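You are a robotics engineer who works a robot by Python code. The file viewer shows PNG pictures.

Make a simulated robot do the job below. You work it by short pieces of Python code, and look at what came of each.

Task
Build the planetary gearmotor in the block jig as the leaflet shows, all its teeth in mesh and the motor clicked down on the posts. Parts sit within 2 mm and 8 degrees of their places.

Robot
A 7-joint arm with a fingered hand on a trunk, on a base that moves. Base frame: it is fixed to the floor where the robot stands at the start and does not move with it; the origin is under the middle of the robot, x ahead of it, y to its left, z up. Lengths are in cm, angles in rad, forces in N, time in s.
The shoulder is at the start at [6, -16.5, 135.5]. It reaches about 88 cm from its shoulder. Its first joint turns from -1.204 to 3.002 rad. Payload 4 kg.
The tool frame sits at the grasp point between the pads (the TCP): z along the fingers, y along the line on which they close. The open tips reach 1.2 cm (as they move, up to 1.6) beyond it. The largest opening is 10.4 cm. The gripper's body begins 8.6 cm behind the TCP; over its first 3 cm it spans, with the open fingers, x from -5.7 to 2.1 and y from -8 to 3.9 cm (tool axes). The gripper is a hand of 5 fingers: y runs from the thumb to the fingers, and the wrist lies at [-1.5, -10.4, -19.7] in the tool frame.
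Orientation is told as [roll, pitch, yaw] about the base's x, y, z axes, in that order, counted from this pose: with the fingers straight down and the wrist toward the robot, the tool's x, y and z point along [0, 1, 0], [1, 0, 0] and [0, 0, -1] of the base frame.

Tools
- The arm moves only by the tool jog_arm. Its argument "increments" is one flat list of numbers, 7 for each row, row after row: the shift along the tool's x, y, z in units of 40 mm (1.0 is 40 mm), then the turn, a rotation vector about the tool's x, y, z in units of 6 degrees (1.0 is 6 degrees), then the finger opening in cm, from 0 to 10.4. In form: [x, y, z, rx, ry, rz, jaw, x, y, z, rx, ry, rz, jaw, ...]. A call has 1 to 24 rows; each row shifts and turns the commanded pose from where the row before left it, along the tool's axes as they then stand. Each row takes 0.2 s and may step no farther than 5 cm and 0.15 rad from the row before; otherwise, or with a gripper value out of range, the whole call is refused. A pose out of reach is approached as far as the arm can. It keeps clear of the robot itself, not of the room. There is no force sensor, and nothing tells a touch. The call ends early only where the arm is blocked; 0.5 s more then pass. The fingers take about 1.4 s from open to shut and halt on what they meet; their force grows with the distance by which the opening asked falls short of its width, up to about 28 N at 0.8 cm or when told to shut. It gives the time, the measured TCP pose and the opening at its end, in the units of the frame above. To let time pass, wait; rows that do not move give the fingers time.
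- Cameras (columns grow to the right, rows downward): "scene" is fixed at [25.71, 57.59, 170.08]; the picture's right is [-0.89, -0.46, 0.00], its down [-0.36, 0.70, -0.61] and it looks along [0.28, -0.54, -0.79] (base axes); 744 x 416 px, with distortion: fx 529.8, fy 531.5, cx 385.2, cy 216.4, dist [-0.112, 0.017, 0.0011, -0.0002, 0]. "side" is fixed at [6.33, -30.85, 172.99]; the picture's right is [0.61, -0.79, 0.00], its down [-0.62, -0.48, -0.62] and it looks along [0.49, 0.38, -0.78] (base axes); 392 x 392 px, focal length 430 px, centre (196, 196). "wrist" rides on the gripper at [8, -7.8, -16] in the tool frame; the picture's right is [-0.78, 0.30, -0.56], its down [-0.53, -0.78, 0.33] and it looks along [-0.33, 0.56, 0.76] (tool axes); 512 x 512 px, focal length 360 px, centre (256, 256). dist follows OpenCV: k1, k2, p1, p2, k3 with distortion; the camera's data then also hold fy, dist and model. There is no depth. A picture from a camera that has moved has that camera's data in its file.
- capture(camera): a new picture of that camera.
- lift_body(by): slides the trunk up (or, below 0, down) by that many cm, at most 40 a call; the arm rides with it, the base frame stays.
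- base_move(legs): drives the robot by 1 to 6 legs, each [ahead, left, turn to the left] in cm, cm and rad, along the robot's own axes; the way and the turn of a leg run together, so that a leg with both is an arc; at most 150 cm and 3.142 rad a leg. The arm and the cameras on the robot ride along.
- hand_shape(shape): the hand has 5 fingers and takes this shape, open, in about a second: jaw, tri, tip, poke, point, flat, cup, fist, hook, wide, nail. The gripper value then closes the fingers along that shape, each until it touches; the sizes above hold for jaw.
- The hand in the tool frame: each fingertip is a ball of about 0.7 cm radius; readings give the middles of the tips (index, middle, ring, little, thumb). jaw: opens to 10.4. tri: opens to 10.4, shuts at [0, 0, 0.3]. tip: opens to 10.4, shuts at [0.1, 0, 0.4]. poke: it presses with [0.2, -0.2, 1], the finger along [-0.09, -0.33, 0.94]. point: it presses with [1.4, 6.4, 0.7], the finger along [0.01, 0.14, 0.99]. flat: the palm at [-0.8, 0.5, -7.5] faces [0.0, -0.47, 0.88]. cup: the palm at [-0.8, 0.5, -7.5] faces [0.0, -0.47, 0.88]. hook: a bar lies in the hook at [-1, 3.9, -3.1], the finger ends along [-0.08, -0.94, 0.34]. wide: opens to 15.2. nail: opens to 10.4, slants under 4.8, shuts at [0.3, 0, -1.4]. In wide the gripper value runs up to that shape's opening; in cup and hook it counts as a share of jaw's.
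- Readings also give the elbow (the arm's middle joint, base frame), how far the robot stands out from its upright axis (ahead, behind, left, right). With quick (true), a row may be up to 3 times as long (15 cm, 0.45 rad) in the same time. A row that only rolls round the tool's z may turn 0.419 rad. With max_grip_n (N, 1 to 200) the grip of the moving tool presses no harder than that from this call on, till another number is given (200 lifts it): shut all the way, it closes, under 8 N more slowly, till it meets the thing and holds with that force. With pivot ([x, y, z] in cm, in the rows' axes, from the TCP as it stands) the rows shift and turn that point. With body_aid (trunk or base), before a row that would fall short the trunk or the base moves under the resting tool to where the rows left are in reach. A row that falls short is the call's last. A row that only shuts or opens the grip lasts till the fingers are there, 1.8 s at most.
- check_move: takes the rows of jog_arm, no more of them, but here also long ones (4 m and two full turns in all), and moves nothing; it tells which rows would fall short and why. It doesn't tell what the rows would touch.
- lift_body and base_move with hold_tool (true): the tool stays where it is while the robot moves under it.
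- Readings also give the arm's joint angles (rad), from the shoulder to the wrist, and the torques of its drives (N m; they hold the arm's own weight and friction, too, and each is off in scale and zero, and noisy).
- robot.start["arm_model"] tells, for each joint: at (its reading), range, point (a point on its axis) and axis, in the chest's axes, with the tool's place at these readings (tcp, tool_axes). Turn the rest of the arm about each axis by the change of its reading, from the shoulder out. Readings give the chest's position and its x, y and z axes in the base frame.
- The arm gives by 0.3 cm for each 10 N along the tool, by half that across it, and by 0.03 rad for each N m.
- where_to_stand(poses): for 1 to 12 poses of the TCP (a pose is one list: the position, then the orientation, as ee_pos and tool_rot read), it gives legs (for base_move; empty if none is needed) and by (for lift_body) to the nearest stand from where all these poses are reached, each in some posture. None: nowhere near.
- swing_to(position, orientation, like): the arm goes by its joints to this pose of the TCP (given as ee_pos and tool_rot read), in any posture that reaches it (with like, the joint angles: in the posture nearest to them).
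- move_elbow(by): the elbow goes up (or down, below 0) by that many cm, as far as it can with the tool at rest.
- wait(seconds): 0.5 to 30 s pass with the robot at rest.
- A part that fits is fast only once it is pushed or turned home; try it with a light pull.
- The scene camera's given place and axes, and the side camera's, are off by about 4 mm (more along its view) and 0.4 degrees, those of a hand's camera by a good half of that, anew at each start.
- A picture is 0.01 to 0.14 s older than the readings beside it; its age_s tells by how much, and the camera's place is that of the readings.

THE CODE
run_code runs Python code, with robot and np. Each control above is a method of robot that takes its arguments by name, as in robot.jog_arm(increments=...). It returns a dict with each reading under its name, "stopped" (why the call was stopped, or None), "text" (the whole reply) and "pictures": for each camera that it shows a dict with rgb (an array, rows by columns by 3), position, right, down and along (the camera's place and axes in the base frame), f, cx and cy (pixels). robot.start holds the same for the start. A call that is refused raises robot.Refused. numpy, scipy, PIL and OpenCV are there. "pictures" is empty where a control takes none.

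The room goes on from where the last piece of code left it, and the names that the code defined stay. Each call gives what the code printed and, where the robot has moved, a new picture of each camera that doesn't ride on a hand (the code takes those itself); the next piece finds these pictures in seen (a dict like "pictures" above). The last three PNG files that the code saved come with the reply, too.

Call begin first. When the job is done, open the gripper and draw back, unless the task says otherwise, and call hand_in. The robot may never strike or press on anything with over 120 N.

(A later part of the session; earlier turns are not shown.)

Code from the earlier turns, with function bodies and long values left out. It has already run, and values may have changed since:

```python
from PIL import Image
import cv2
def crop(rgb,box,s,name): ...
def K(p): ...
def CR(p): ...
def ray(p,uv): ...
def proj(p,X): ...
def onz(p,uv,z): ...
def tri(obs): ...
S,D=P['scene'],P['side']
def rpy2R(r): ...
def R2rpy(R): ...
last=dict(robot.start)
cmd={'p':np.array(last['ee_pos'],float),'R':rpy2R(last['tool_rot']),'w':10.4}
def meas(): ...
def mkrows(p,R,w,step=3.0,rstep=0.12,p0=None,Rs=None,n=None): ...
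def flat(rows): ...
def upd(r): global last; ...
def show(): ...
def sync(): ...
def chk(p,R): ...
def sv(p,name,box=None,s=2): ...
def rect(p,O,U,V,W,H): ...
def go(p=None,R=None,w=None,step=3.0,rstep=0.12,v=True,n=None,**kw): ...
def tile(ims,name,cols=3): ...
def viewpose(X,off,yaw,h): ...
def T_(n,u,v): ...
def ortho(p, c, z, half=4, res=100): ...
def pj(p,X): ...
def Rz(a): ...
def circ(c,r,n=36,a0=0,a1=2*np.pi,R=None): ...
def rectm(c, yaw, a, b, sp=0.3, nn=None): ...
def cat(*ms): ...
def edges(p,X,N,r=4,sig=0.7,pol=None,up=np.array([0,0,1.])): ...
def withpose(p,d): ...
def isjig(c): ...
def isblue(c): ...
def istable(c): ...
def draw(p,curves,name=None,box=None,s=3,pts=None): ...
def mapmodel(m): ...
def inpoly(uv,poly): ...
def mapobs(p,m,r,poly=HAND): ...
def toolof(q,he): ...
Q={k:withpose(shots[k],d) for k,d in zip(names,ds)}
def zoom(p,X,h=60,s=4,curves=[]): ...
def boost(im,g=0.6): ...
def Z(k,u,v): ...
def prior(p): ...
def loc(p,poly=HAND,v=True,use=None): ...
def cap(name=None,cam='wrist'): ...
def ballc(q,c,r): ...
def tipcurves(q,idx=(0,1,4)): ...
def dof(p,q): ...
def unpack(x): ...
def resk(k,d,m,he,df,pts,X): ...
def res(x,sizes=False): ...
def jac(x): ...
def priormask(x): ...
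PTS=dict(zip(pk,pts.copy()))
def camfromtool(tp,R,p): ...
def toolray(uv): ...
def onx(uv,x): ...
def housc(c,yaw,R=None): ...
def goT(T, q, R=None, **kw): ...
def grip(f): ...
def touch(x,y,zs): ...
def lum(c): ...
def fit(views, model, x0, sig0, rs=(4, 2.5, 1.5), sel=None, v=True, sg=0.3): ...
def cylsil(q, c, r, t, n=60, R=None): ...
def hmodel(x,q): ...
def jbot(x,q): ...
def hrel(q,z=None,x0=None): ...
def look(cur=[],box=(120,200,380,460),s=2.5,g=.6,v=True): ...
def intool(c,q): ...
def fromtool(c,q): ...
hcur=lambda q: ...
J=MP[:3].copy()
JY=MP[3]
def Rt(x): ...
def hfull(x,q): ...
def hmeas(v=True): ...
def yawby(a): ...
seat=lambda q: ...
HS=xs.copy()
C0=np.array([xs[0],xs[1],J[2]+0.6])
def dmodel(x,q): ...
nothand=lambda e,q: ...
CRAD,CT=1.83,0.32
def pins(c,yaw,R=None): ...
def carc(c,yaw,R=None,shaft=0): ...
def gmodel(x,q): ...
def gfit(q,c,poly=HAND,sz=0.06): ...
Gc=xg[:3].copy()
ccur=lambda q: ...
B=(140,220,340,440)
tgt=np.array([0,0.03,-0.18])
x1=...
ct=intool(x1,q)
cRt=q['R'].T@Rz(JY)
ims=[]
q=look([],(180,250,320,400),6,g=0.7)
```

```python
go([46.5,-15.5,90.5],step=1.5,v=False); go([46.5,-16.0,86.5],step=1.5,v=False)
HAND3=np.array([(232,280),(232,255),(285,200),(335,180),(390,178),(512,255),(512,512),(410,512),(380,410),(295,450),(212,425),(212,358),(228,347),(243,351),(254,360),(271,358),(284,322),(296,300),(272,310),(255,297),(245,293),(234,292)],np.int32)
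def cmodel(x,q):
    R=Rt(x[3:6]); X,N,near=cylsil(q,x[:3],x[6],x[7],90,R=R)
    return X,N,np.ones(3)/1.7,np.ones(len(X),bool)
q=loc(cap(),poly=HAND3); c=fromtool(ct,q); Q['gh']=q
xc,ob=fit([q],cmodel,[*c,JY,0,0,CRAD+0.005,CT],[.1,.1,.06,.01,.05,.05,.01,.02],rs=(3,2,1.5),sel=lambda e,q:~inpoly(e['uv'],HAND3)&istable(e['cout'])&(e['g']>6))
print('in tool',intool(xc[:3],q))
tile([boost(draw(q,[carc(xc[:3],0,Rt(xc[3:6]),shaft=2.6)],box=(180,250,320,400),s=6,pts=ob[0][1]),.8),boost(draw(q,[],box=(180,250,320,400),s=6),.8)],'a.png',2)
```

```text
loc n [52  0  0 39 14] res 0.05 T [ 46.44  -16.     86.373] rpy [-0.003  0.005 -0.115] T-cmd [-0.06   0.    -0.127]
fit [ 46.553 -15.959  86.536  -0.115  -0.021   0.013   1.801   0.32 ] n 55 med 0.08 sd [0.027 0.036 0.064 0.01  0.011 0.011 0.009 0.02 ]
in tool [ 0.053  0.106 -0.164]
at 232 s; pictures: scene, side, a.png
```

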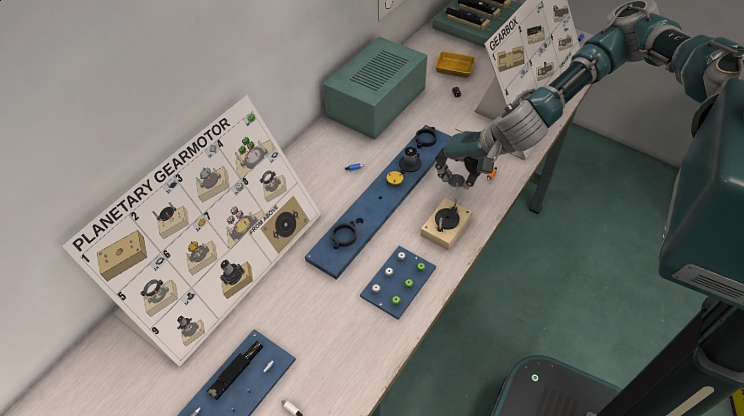

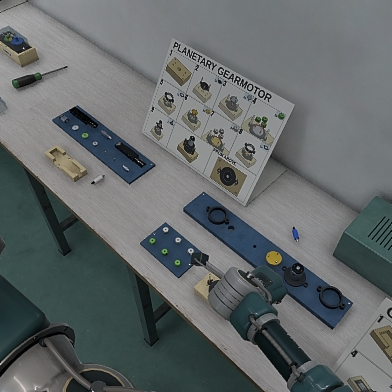

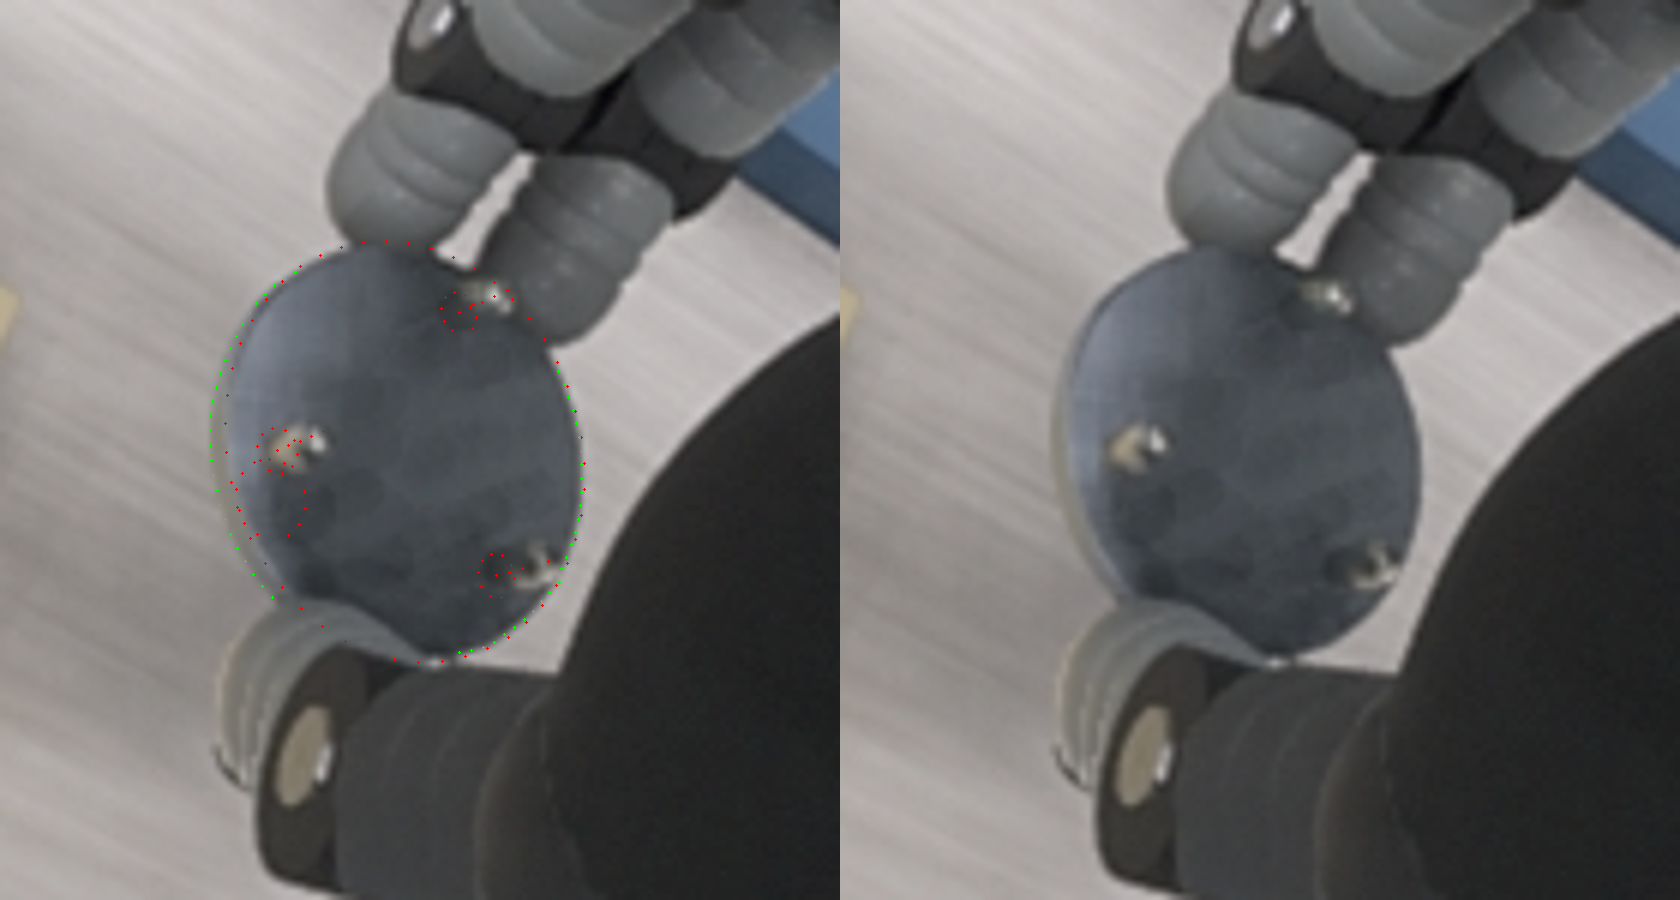

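```python
ct=intool(xc[:3],q); cRt=q['R'].T@Rt(xc[3:6]); SH=2.6
Rwant=Rz(JY)@cRt.T; print(R2rpy(Rwant))
Rc=(q['R']@q['cR'].T).T@Rwant
off=q['T']-q['cp']
go(cmd['p']+[0,0,4],step=1.5,v=False)
pp=C0-Rwant@ct-off
go([pp[0],pp[1],90.3],Rc,step=1.5,v=False); go(pp+[0,0,3.3],step=0.7,v=False)
def cmeas(v=True):
    q=loc(cap(),poly=HAND3,v=False); c=fromtool(ct,q); R=q['R']@cRt
    m=lambda x,q:(lambda X,N,near:(X,N,None,~near))(*cylsil(q,x,1.815,CT,60,R=R))
    x,ob=fit([q],m,c,[.05,.05,.05],rs=(3,1.5),sel=lambda e,q:~inpoly(e['uv'],HAND3),v=False)
    tip=c-SH*R[:,2]
    if v: print('tip',tip-C0,'axis',R[:2,2],'shift',q['R'].T@(x-c),'T-cmd',q['T']-q['cp'],'w',last['width'])
    return q,tip,R
q,tip,R=cmeas()
for it in range(6):
    e=C0+[0,0,0.45]-tip
    if np.linalg.norm(e[:2])<0.035: break
    go(cmd['p']+0.8*e,v=False); q,tip,R=cmeas()
draw(q,[carc(fromtool(ct,q),0,R,shaft=SH),housc(C0,HS[3])],'a.png',box=(120,220,340,440),s=4.5);
```

```text
[ 0.019 -0.006 -0.115]
tip [-0.036 -0.06   0.673] axis [-0.004 -0.001] shift [0.007 0.007 0.014] T-cmd [-0.106 -0.064 -0.155] w 3.32
tip [0.013 0.006 0.551] axis [-0.004 -0.001] shift [ 0.006 -0.008  0.01 ] T-cmd [-0.087 -0.046 -0.098] w 3.32
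at 237 s; pictures: scene, side, a.png
```

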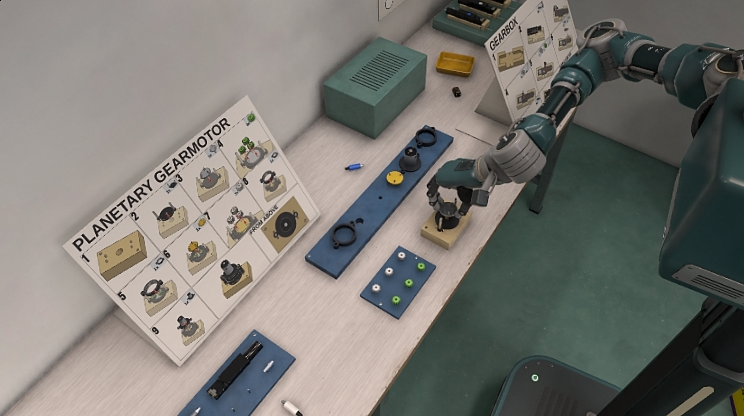

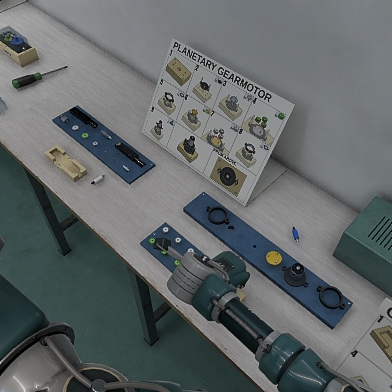

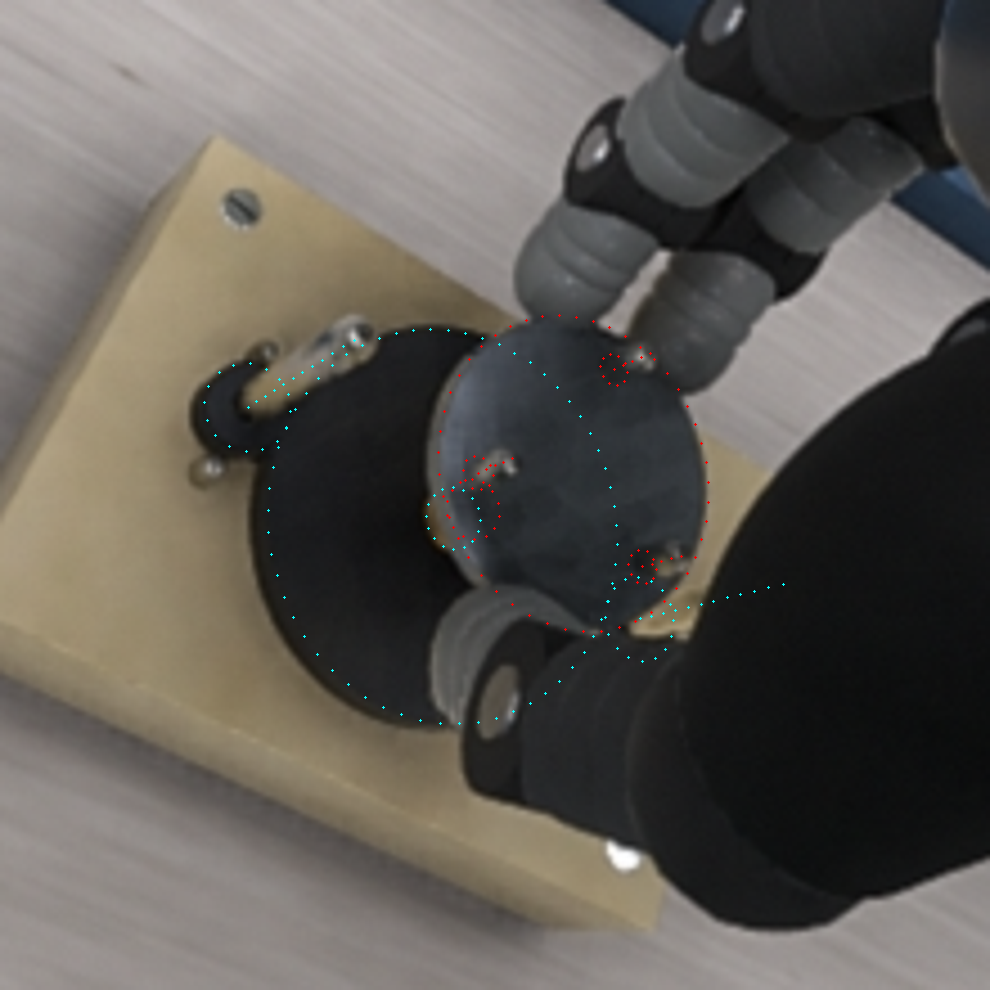

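```python
for zt in np.arange(0.35,-0.8,-0.15):
    e=C0+[0,0,zt]-tip; e[:2]*=0.35; e[2]=-0.15
    go(cmd['p']+e,v=False); q,tip,R=cmeas()
    if (q['T']-q['cp'])[2]>0.02: print('resistance'); break
draw(q,[carc(fromtool(ct,q),0,R,shaft=SH),housc(C0,HS[3])],'a.png',box=(120,220,340,440),s=4.5);
```

```text
tip [-0.106  0.049  0.403] axis [-0.003 -0.001] shift [ 0.03  -0.014  0.011] T-cmd [-0.198 -0.    -0.096] w 3.32
tip [-0.01  -0.005  0.27 ] axis [-0.004 -0.002] shift [ 0.033 -0.039  0.035] T-cmd [-0.141 -0.039 -0.079] w 3.32
tip [-0.034  0.053  0.149] axis [-0.002 -0.002] shift [ 0.006 -0.013  0.064] T-cmd [-0.163  0.017 -0.05 ] w 3.32
tip [-0.061 -0.046 -0.056] axis [-0.002 -0.002] shift [ 0.032 -0.033  0.089] T-cmd [-0.203 -0.063 -0.105] w 3.32
tip [-0.008 -0.071 -0.175] axis [-0.004 -0.002] shift [ 0.081 -0.075  0.032] T-cmd [-0.176 -0.104 -0.074] w 3.32
tip [-0.025 -0.045 -0.269] axis [-0.002 -0.002] shift [ 0.094 -0.111 -0.008] T-cmd [-0.19  -0.102 -0.018] w 3.32
tip [-0.016 -0.033 -0.406] axis [-0.002 -0.002] shift [ 0.083 -0.105  0.001] T-cmd [-0.19  -0.106 -0.005] w 3.32
tip [ 0.015 -0.027 -0.605] axis [-0.003 -0.002] shift [ 0.077 -0.12   0.003] T-cmd [-0.166 -0.112 -0.054] w 3.32
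at 242 s; pictures: scene, side, a.png
```

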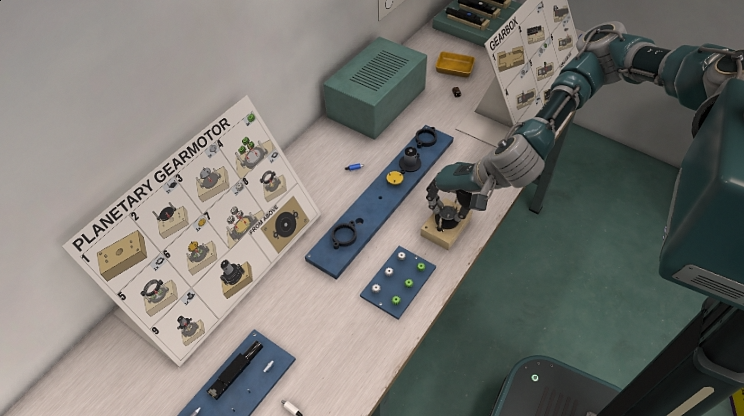

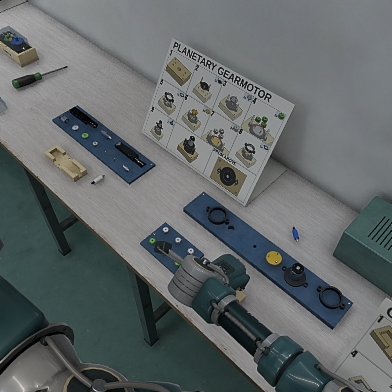

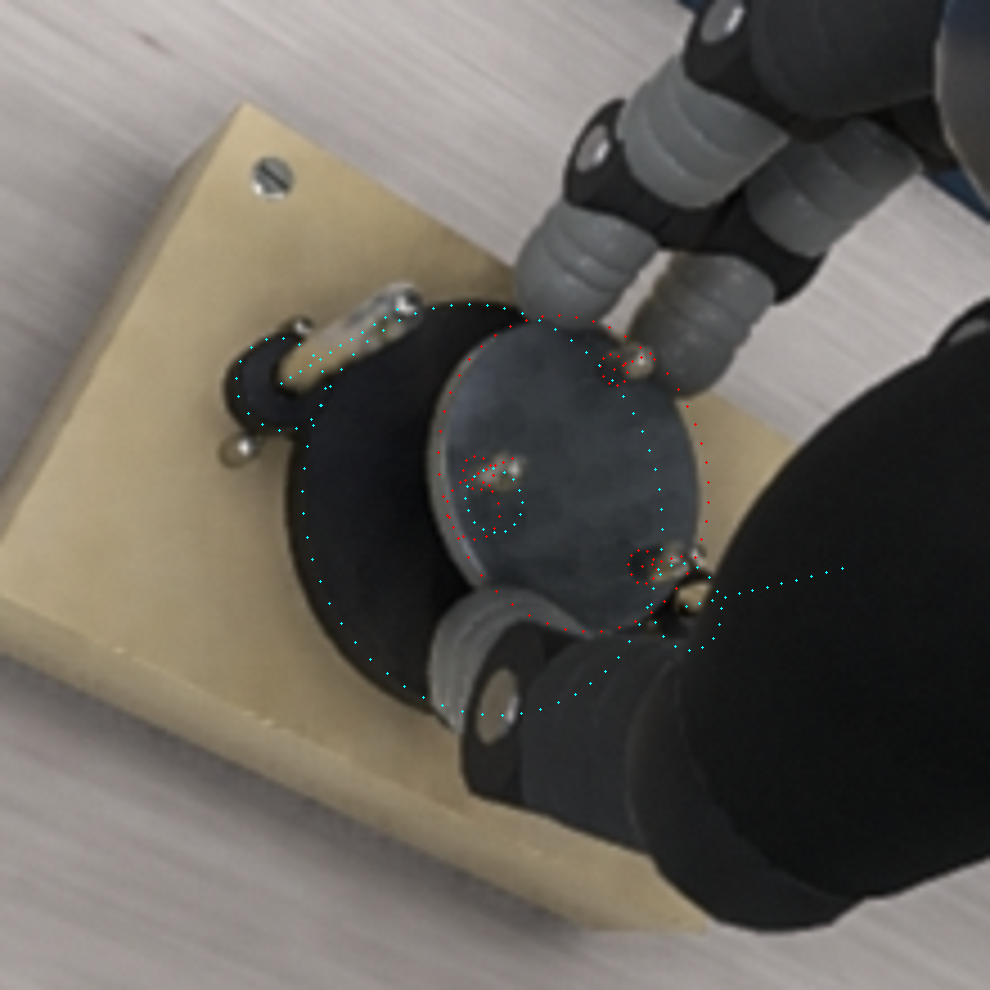

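```python
ok=True
for k in range(4):
    dz=max(84.47-q['T'][2],-0.22)
    if dz>-0.04: break
    go(cmd['p']+[0,0,dz],v=False); q,tip,R=cmeas()
    if (q['T']-q['cp'])[2]>0.08: print('resistance'); ok=False; break
ims=[]; seatc=lambda q: carc(C0+[0,0,0.35],JY)
q=look([ccur],(120,220,340,440),3)
if ok:
    go(w=3.9,v=False); go(w=4.8,v=False); q=look([seatc],(120,220,340,440),3)
    go(cmd['p']+[0,0,4],step=1,v=False)
    for i,(off,yaw) in enumerate([((3,-1),0),((3,-1),-0.8)]):
        p,R=viewpose(J,off,yaw,6); go(p,R,v=False); q=Q['gs%d'%i]=look([seatc],(50,210,270,430),3)
tile(ims,'a.png',2)
```

```text
tip [ 0.028  0.051 -0.804] axis [-0.003 -0.001] shift [ 0.046 -0.104 -0.004] T-cmd [-0.154 -0.032 -0.033] w 3.33
tip [ 0.044  0.049 -1.016] axis [-0.003 -0.002] shift [ 0.027 -0.1    0.014] T-cmd [-0.137 -0.036 -0.025] w 3.43
tip [ 0.048  0.065 -1.28 ] axis [-0.003 -0.002] shift [ 0.015 -0.121  0.006] T-cmd [-0.135 -0.021 -0.069] w 3.4
tip [ 0.055  0.074 -1.285] axis [-0.003 -0.002] shift [ 0.012 -0.128  0.001] T-cmd [-0.129 -0.012 -0.001] w 3.38
loc n [46  0 13 34 14] res 0.05 T [44.961 -8.027 84.541] rpy [ 0.022 -0.009 -0.117] T-cmd [-0.129 -0.012  0.002]
loc n [43  0 13 35 14] res 0.05 T [44.992 -8.094 84.4  ] rpy [ 0.022 -0.011 -0.116] T-cmd [-0.098 -0.079 -0.138]
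loc n [93  0  9 38 14] res 0.06 T [ 45.96 -11.14  88.71] rpy [ 0.002  0.001 -0.002] T-cmd [-0.056 -0.098 -0.08 ]
loc n [95  0  0 49  0] res 0.06 T [ 43.461 -10.87   88.638] rpy [ 0.005  0.001 -0.801] T-cmd [-0.099 -0.02  -0.151]
at 250 s; pictures: scene, side, a.png
```

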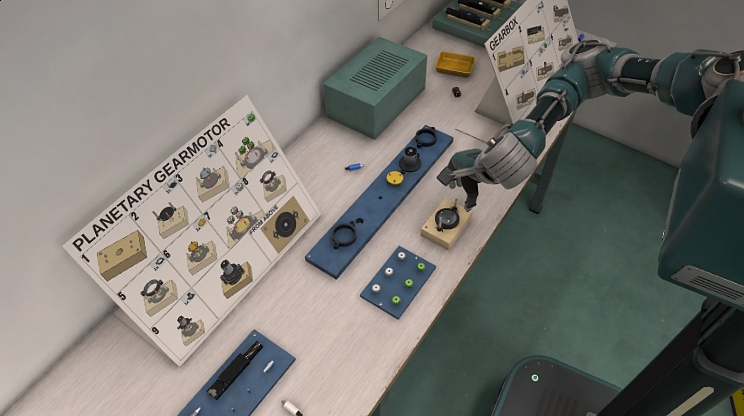

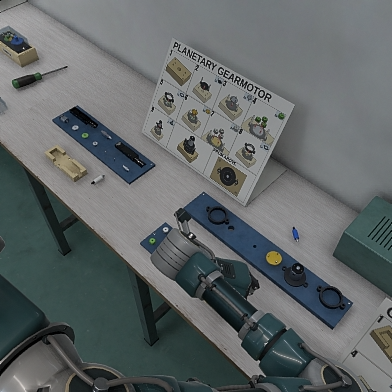

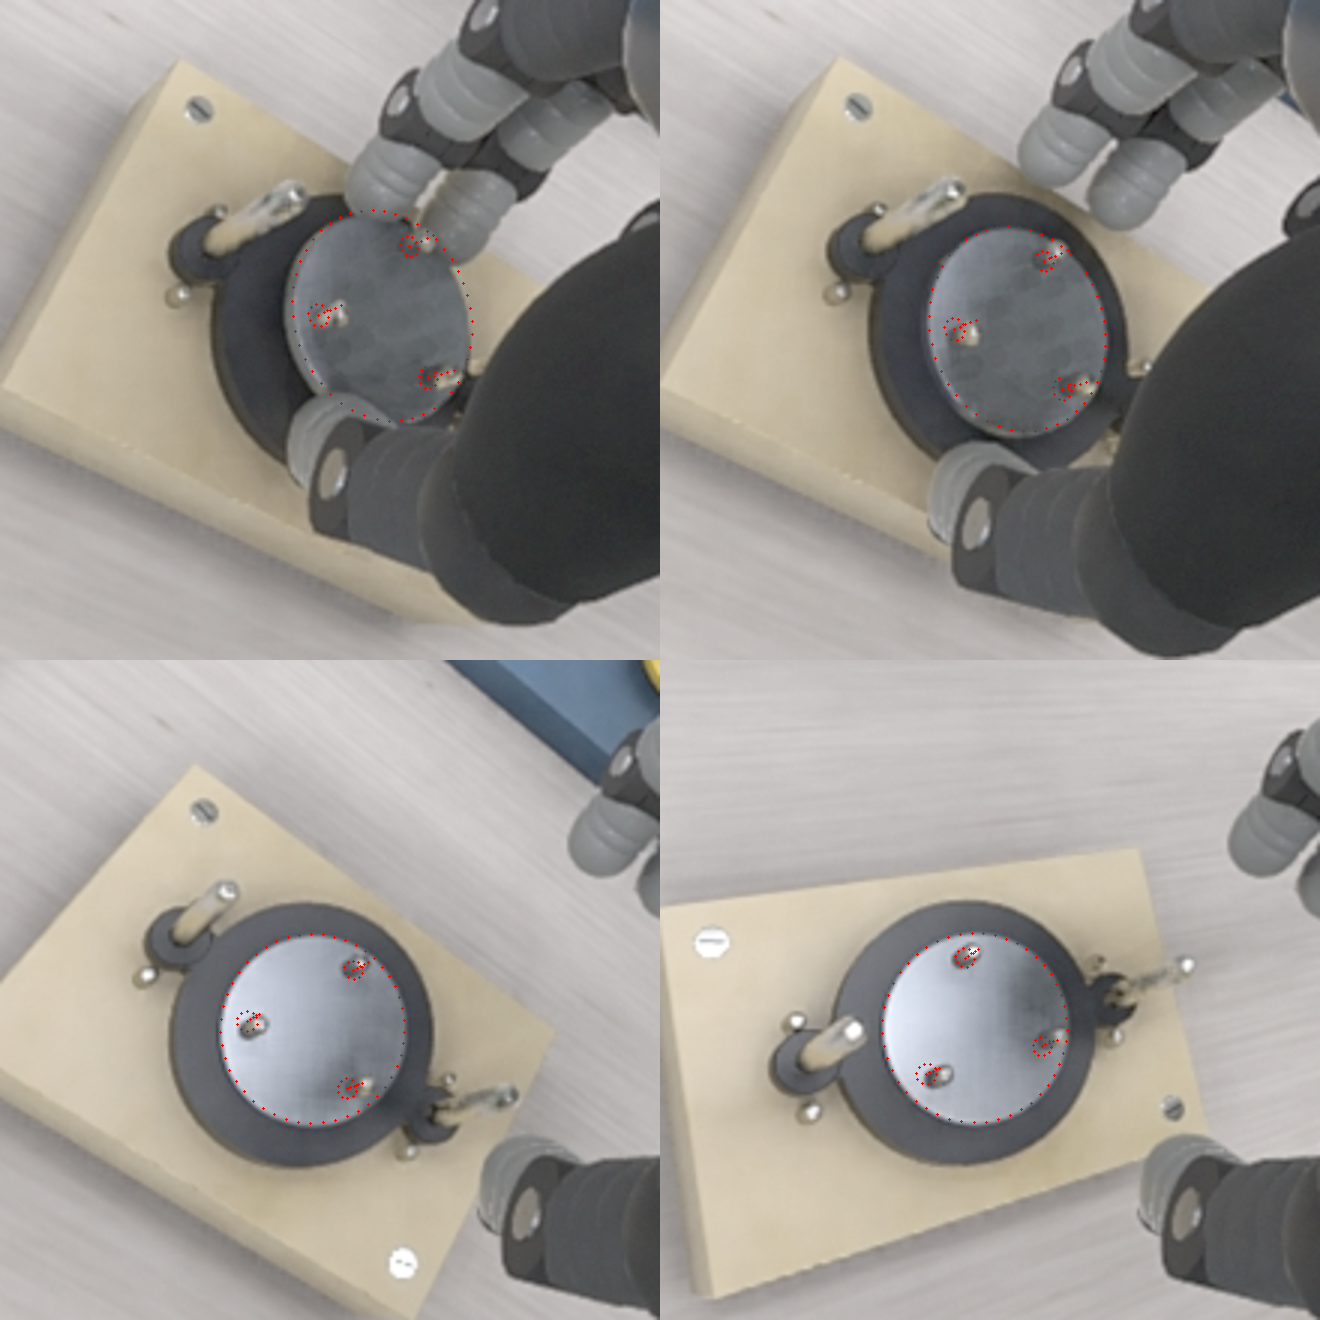

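```python
def pinsil(q,Bs,r,h,tipr=None):
    Xs=[];Ns=[];Us=[];z=np.array([0,0,1.])
    for b in Bs:
        v=b+z*h/2-q['position']; v/=np.linalg.norm(v); vh=v*[1,1,0]; vh/=np.linalg.norm(vh); a=np.cross(z,vh); w=np.cross(a,v); w*=np.sign(w[2])
        for s in(1,-1):
            for t in np.linspace(0.05,h-r,4): Xs.append(b+s*r*a+t*z);Ns.append(s*a);Us.append(vh)
        for t in np.linspace(-1.1,1.1,5):
            n=-vh*np.cos(t)+a*np.sin(t); Xs.append(b+r*n);Ns.append(n);Us.append(z)
            n=w*np.cos(t)+a*np.sin(t); Xs.append(b+(h-r)*z+r*n);Ns.append(n);Us.append(v)
    return np.array(Xs),np.array(Ns),np.array(Us)
def carmodel(x,q):
    X,N,U=pinsil(q,pins(x[:3],x[3]),x[4],x[5])
    X2,N2=circ(x[:3],x[6],48); near=((q['position']-X2)*N2).sum(1)>0; X2=X2-near[:,None]*[0,0,.06]
    return np.vstack([X,X2]),np.vstack([N,N2]),np.vstack([np.ones((len(X),3))/1.7,-np.ones((48,3))/1.7]),np.ones(len(X)+48,bool),np.vstack([U,np.tile([0,0,1.],(48,1))])
p,R=viewpose(J,(3,-1),0.7,6); go(p,R,v=False); Q['gs2']=loc(cap())
vs=[Q['gs%d'%i] for i in range(3)]
x1c,ob=fit(vs,carmodel,[*(C0+[0,0,.35]),JY+0.03,0.19,0.78,1.82],[.1,.1,.2,.1,.03,.1,.03],rs=(2.5,1.5,1.2),sel=nothand)
print(x1c[:3]-C0,x1c[3]-JY)
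tile([boost(draw(q,[carmodel(x1c,q)[0]],box=list(np.r_[pj(q,x1c[:3])[0]-42,pj(q,x1c[:3])[0]+42]),s=6,pts=o[1]),.8) for q,o in zip(vs,ob)],'a.png')
```

```text
loc n [92  0 48 35 14] res 0.06 T [47.826 -9.864 88.685] rpy [-0.005  0.001  0.703] T-cmd [ 0.113 -0.172 -0.105]
fit [45.001 -8.096 83.742 -0.021  0.192  0.825  1.829] n 287 med 0.12 sd [0.003 0.002 0.009 0.002 0.002 0.02  0.002]
[-0.024 -0.038  0.352] 0.09434237280149696
at 253 s; pictures: scene, side, a.png
```

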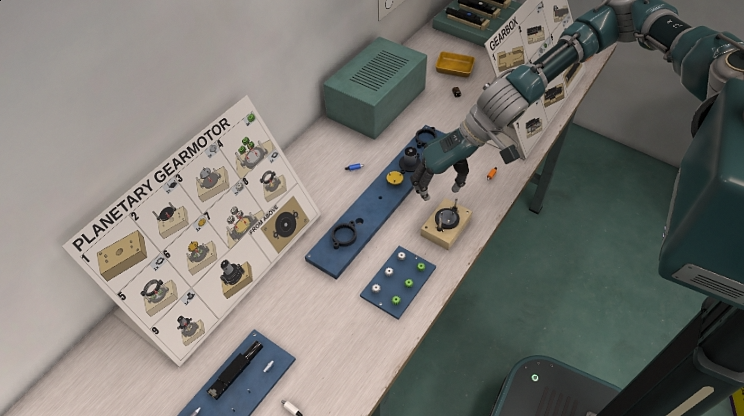

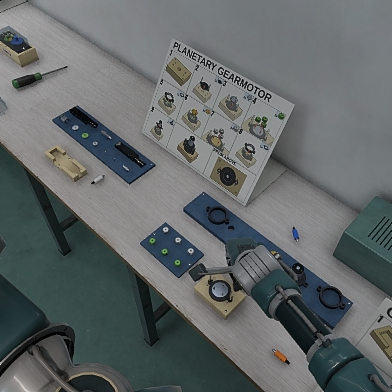

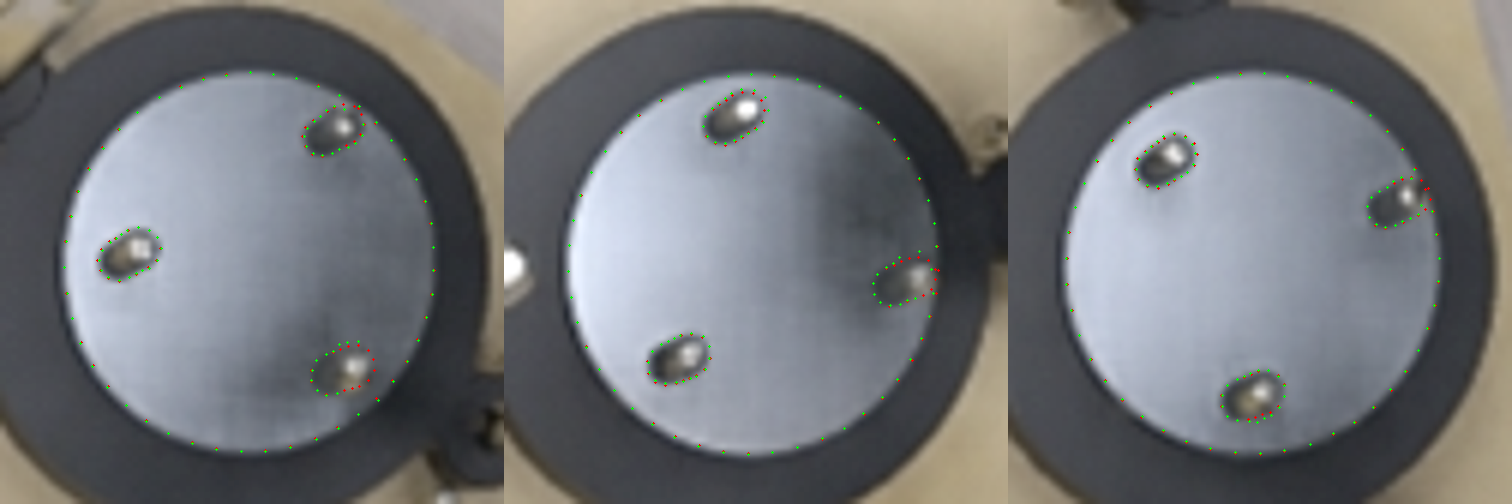

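```python
go(cmd['p']+[0,0,2.5],v=False)
RA0=np.array([62.0,4.9,82.9]); RB0=np.array([59.3,-29.2,82.9])
for i,(off,yaw) in enumerate([((5,-3.5),0.6),((5,-3.5),-0.3)]):
    p,R=viewpose(RA0,off,yaw,3.5); go(p+[0,0,3],R,v=False); go(p,R,v=False); Q['ra%d'%i]=loc(cap()); go(p+[0,0,3],R,v=False)
go([60,-15,93],v=False)
for i,(off,yaw) in enumerate([((5,-3.5),-0.8),((5,-3.5),0.0)]):
    p,R=viewpose(RB0,off,yaw,5.5); go(p+[0,0,3],R,v=False); go(p,R,v=False); Q['rb%d'%i]=loc(cap()); go(p+[0,0,3],R,v=False)
tile([boost(ortho(Q[k],c,82.95,4.2,60),.5) for k,c in [('ra0',RA0),('ra1',RA0),('ringa1',RA0),('rb0',RB0),('rb1',RB0),('ringb1',RB0)]],'a.png')
```

```text
loc n [ 0  0  0 44 14] res 0.07 T [67.66   2.667 86.16 ] rpy [ 0.007 -0.005  0.603] T-cmd [-0.052 -0.083 -0.24 ]
loc n [ 0  0  0 85 14] res 0.06 T [63.846 -1.018 86.293] rpy [ 0.004  0.    -0.295] T-cmd [-0.02  -0.107 -0.107]
loc n [ 0  0  0 43  0] res 0.06 T [ 58.009 -35.084  88.115] rpy [ 0.003  0.001 -0.797] T-cmd [-0.143  0.111 -0.285]
loc n [ 0  0  0 46  0] res 0.05 T [ 63.183 -33.463  88.814] rpy [ 0.004 -0.009  0.007] T-cmd [0.383 0.737 0.414]
at 269 s; pictures: scene, side, a.png
```

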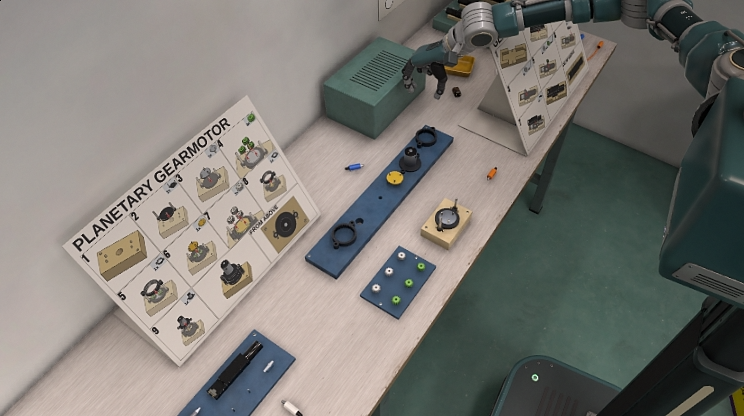

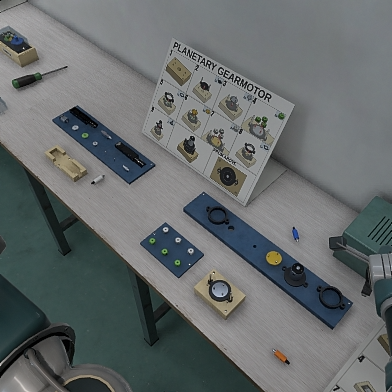

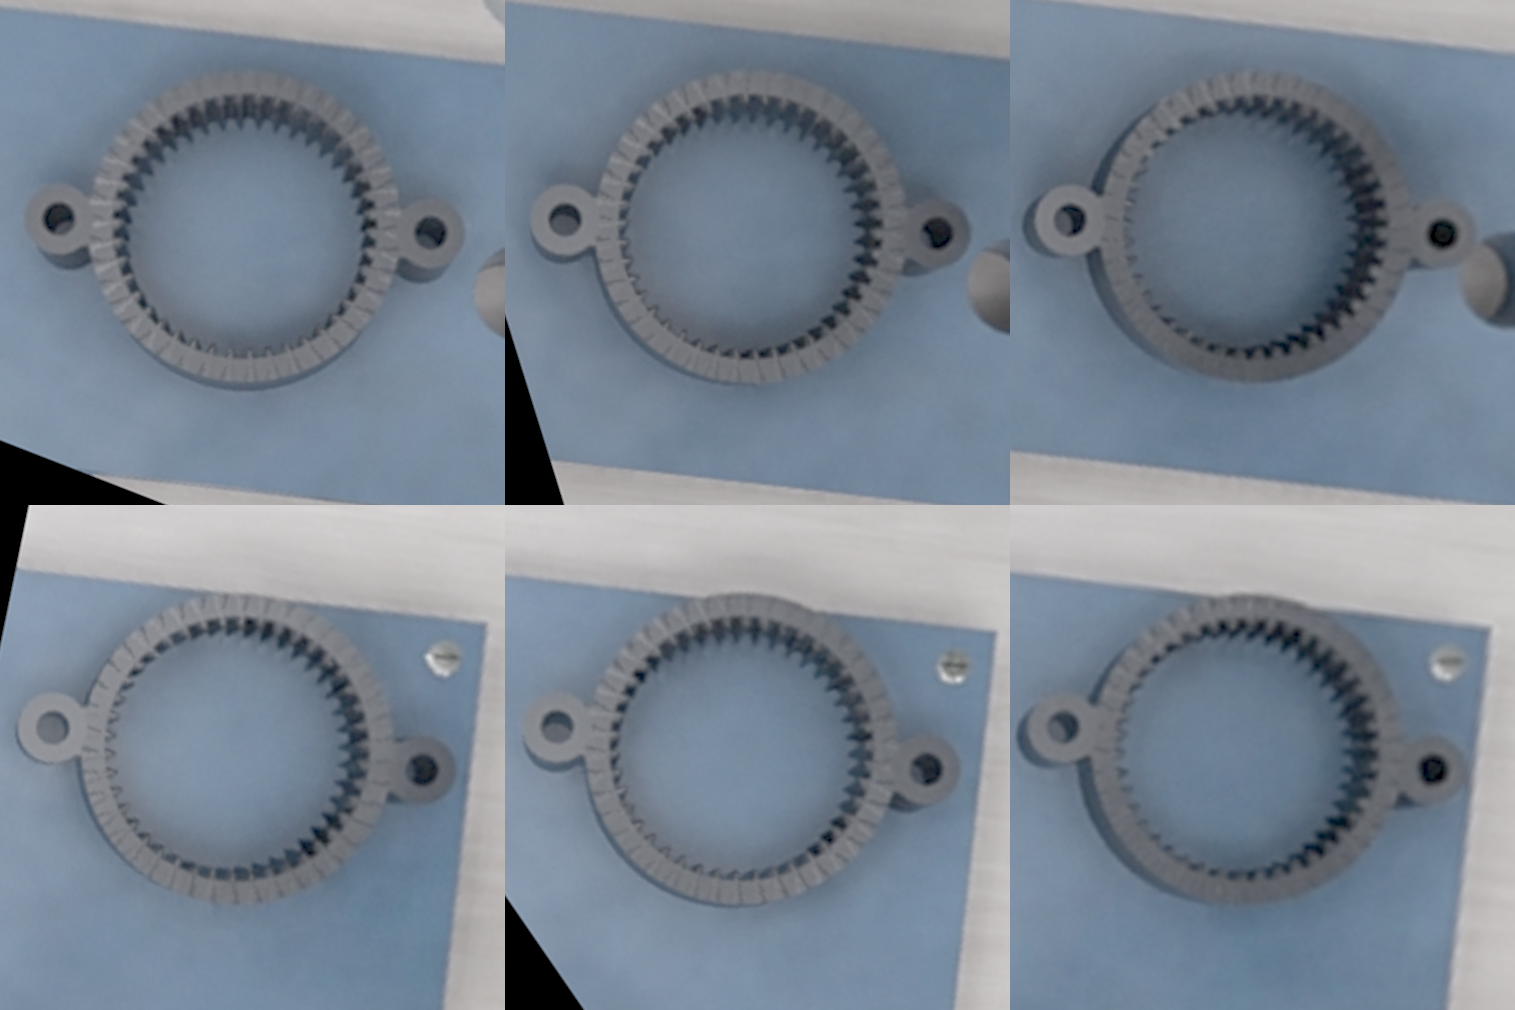

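```python
print(last['elbow'],last['ee_pos'],last['joint angles'])
go(cmd['p']+[0,3,4],step=1.5); go([57,-12,96],[0,0,JY])
S2=cap(cam='scene'); D2=cap(cam='side')
tile([np.array(Image.fromarray(p['rgb']).crop((430,0,620,180)).resize((760,720),Image.BICUBIC)) for p in(S,S2)],'a.png',2)
for uv in[(525,159),(456,128),(584,75)]: print(onz(S,uv,79.75))
```

```text
[23.33, -45.5, 121.25] [62.78, -34.21, 91.18] [1.323, 1.073, -1.649, 1.457, 1.103, -0.691, 0.623]
t 270.0 pos [62.56, -31.21, 95.25] rot [0.002, -0.001, -0.002] w 4.86 stop None | cmd [ 62.8 -31.2  95.4] [0. 0. 0.]
t 272.0 pos [56.94, -11.95, 95.78] rot [0.003, 0.001, -0.117] w 4.86 stop None | cmd [ 57. -12.  96.] [ 0.     0.    -0.115]
[ 35.91  -35.048  79.75 ]
[ 54.602 -37.298  79.75 ]
[ 30.869 -74.47   79.75 ]
at 272 s; pictures: scene, side, a.png
```

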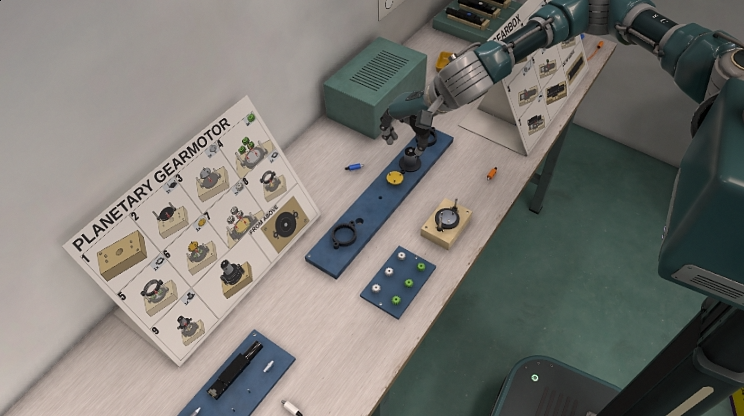

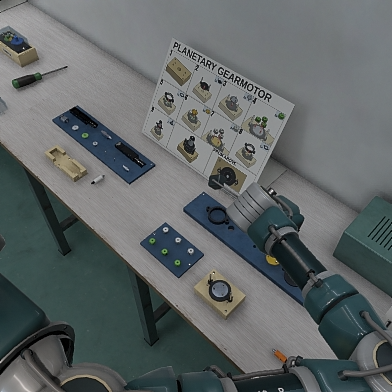

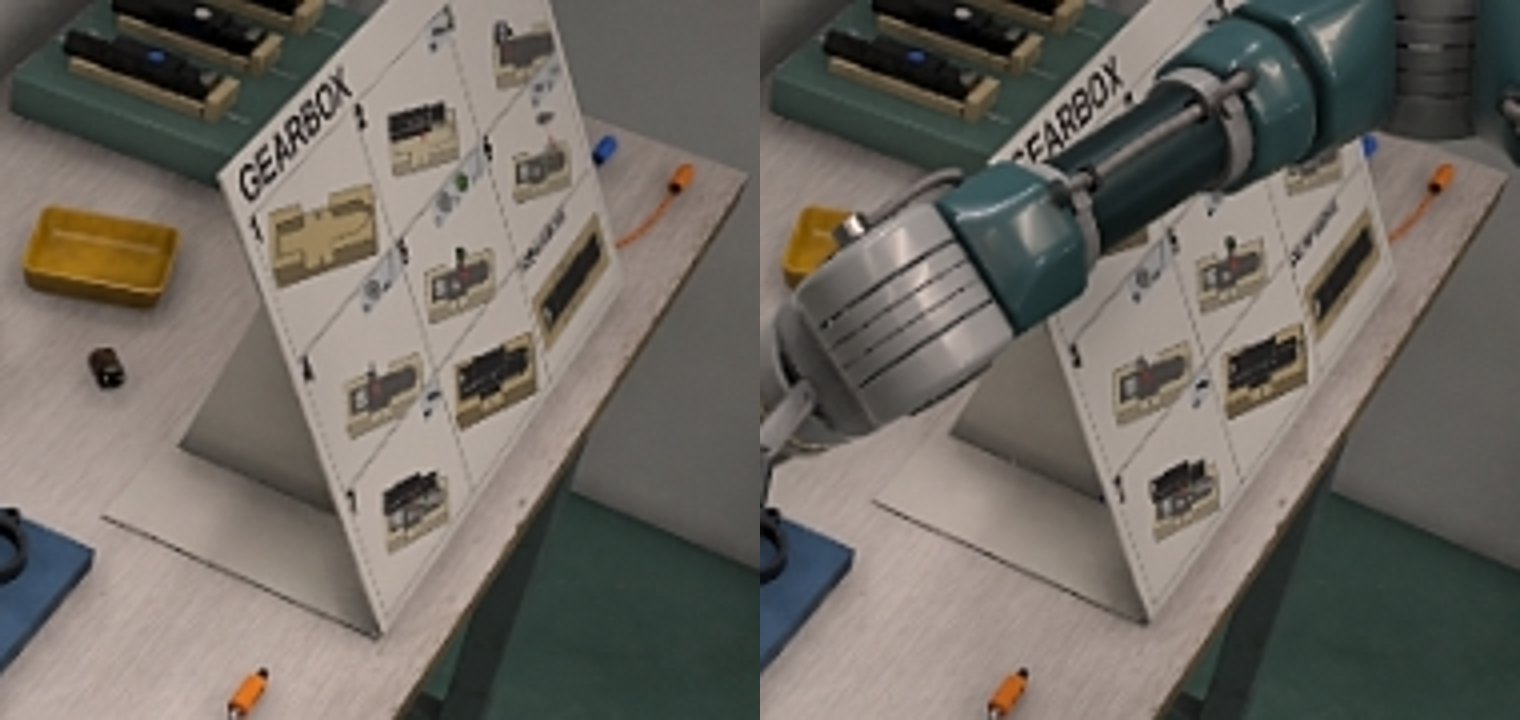

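```python
print(onz(S2,(430+(1146-760)/4,623/4),79.75)-onz(S,(430+379/4,637/4),79.75), onz(S2,(430+(872-760)/4,501/4),79.75)-onz(S,(430+103/4,516/4),79.75))
def rmodel(x,q,R=None):
    # x: centre of top(3), yaw of ear line, R outer, height, ear distance, ear radius, hole radius
    R=Rz(x[3]) if R is None else R; c=x[:3]
    X,N,near=cylsil(q,c,x[4],x[5],72,R=R); Xs=[X];Ns=[N];vs=[abs(N@R[:,1])>0.4]
    for s in(1,-1):
        X3,N3,near=cylsil(q,c+s*x[6]*R[:,0],x[7],x[5],24,R=R); Xs.append(X3);Ns.append(N3);vs.append((s*N3@R[:,0]>-0.1))
        X4,N4=circ(c+s*x[6]*R[:,0],x[8],14,R=R); Xs.append(X4);Ns.append(N4);vs.append(((q['position']-X4)*N4).sum(1)<1.0)
    return np.vstack(Xs),np.vstack(Ns),np.array([0.3,0.55,0.78]),np.concatenate(vs)
va=[Q[k] for k in('ra0','ra1','ringa0','ringa1','gear2','jig5','cal0','cal5')]
xa,oba=fit(va,rmodel,[62.05,4.93,82.95,np.pi/2-0.04,2.58,1.1,3.11,0.57,0.26],[.3,.3,.3,.1,.1,.3,.1,.1,.1],sel=nothand)
vb=[Q[k] for k in('rb0','rb1','ringb0','ringb1','jig2','low0')]
xb,obb=fit(vb,rmodel,[59.35,-29.0,82.95,np.pi/2-0.11,2.58,1.1,3.11,0.57,0.26],[.3,.3,.3,.1,.1,.3,.1,.1,.1],sel=nothand)
def polar(q,c,rs,a0=0,n=840,R=None):
    a=a0+np.arange(n)*2*np.pi/n; R=np.eye(3) if R is None else R
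    X=np.array(c)+(np.stack([np.cos(a),np.sin(a),0*a],1)[None]*np.array(rs)[:,None,None])@R.T
    uv=pj(q,X.reshape(-1,3)).reshape(len(rs),n,2)
    return cv2.remap(q['rgb'],uv[...,0].astype('f4'),uv[...,1].astype('f4'),cv2.INTER_CUBIC)
rows=[]
for q,x_ in [(Q['ra0'],xa),(Q['ra1'],xa),(Q['rb0'],xb),(Q['rb1'],xb)]:
    im=boost(polar(q,x_[:3]-[0,0,0.05],np.linspace(2.7,1.7,110),x_[3],1680),.5); im[:12,::40]=[255,0,0]; im[-12:,::40]=[255,0,0]; rows.append(im)
Image.fromarray(np.vstack(rows)).save('a.png')
tile([boost(zoom(q,x_[:3],70,3.6,[rmodel(x_,q)[0]]),.6) for q,x_ in[(Q['ra1'],xa),(Q['gear2'],xa),(Q['low0'],xb)]],'b.png')
```

```text
[-0.022 -1.314  0.   ] [ 0.018 -1.53   0.   ]
fit [62.082  4.922 83.136  1.535  2.496  1.035  3.065  0.513  0.381] n 431 med 0.56 sd [0.004 0.004 0.014 0.002 0.005 0.017 0.008 0.007 0.009]
fit [ 59.443 -28.933  82.987   1.456   2.597   1.137   3.091   0.575   0.271] n 453 med 0.11 sd [0.002 0.002 0.007 0.001 0.002 0.009 0.004 0.003 0.003]
at 272 s; pictures: a.png, b.png
```

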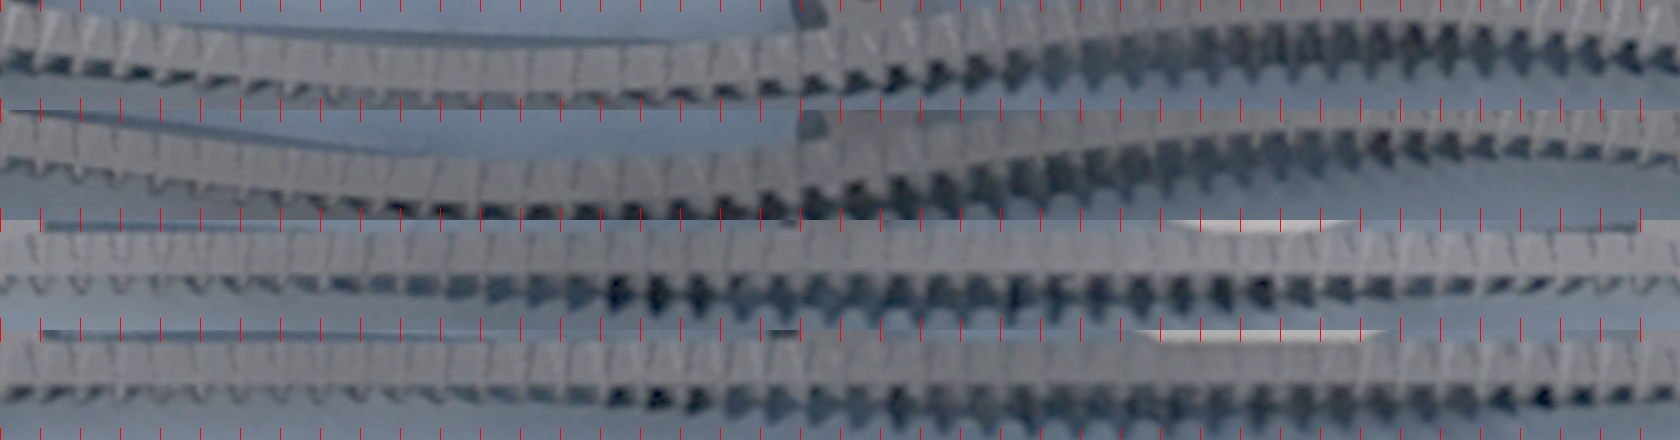

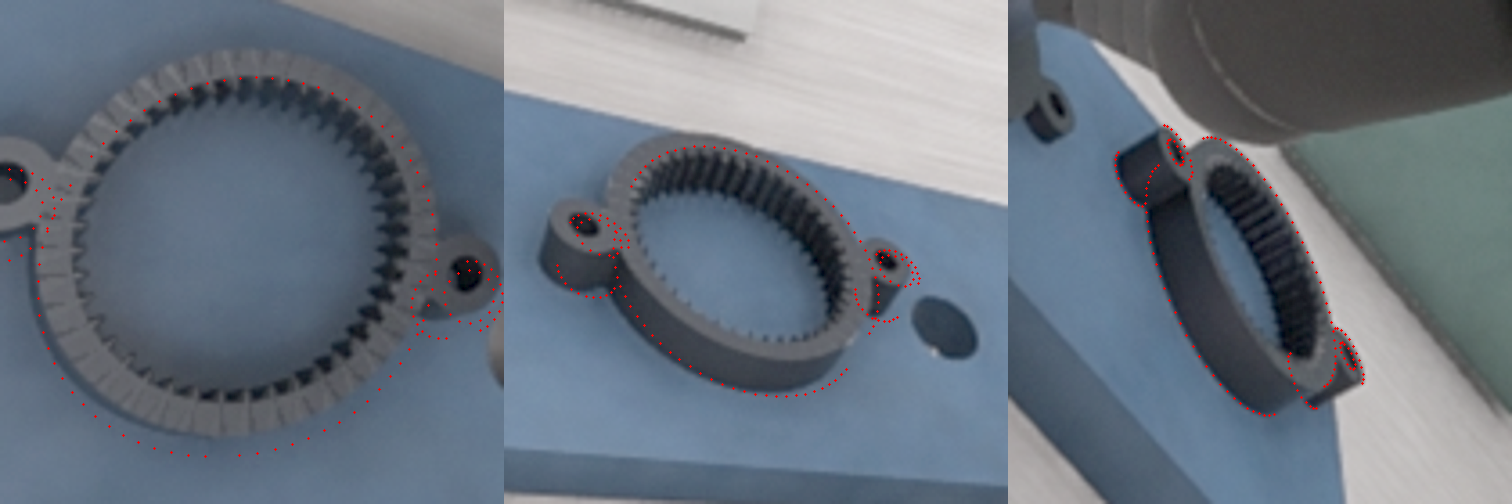

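```python
xa,oba=fit(va,rmodel,[62.42,5.03,82.97,np.pi/2-0.04,2.59,1.14,3.1,0.57,0.26],[.3,.3,.3,.1,.1,.3,.1,.1,.1],sel=nothand)
rows=[]
for q,x_ in [(Q['ra0'],xa),(Q['ra1'],xa),(Q['rb0'],xb),(Q['rb1'],xb)]:
    im=boost(polar(q,x_[:3]-[0,0,0.05],np.linspace(2.5,1.8,110),x_[3],1680),.5); im[:22,::40]=[255,0,0]; im[-12:,::40]=[255,0,0]; rows.append(im)
    g=polar(q,x_[:3]-[0,0,0.05],np.linspace(2.08,2.2,5),x_[3],840).astype(float)[...,0].mean(0); F=np.fft.rfft(g); print(np.argsort(-abs(F[20:80]))[:3]+20,'tooth phase (pitches)',-np.angle(F[42])/2/np.pi)
Image.fromarray(np.vstack(rows)).save('a.png')
go([49,0,92],v=False)
G3=PTS['g3']
go([43.0,-0.2,87.6],[-0.2,-0.25,0.5],w=1.0,v=False); print(last['fingertips'])
Q['gl']=q=loc(cap()); draw(q,[],'b.png',s=2);
```

```text
fit [62.425  5.026 82.999  1.533  2.596  1.154  3.093  0.573  0.266] n 652 med 0.09 sd [0.002 0.001 0.004 0.001 0.002 0.007 0.003 0.003 0.002]
[42 44 41] tooth phase (pitches) 0.006751959866323587
[42 41 44] tooth phase (pitches) -0.0019959500443910375
[42 41 44] tooth phase (pitches) -0.012082536681731555
[42 44 41] tooth phase (pitches) 0.010878383353218092
[[0.81, 1.22, 0.38], [-0.89, 1.25, 0.34], [-2.5, -0.75, -5.47], [-3.6, -0.8, -6.12], [-0.02, -1.32, 0.26]]
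loc n [32  0 38 25  0] res 0.06 T [43.024 -0.238 87.51 ] rpy [-0.199 -0.252  0.505] T-cmd [ 0.024 -0.038 -0.09 ]
at 275 s; pictures: scene, side, a.png, b.png
```

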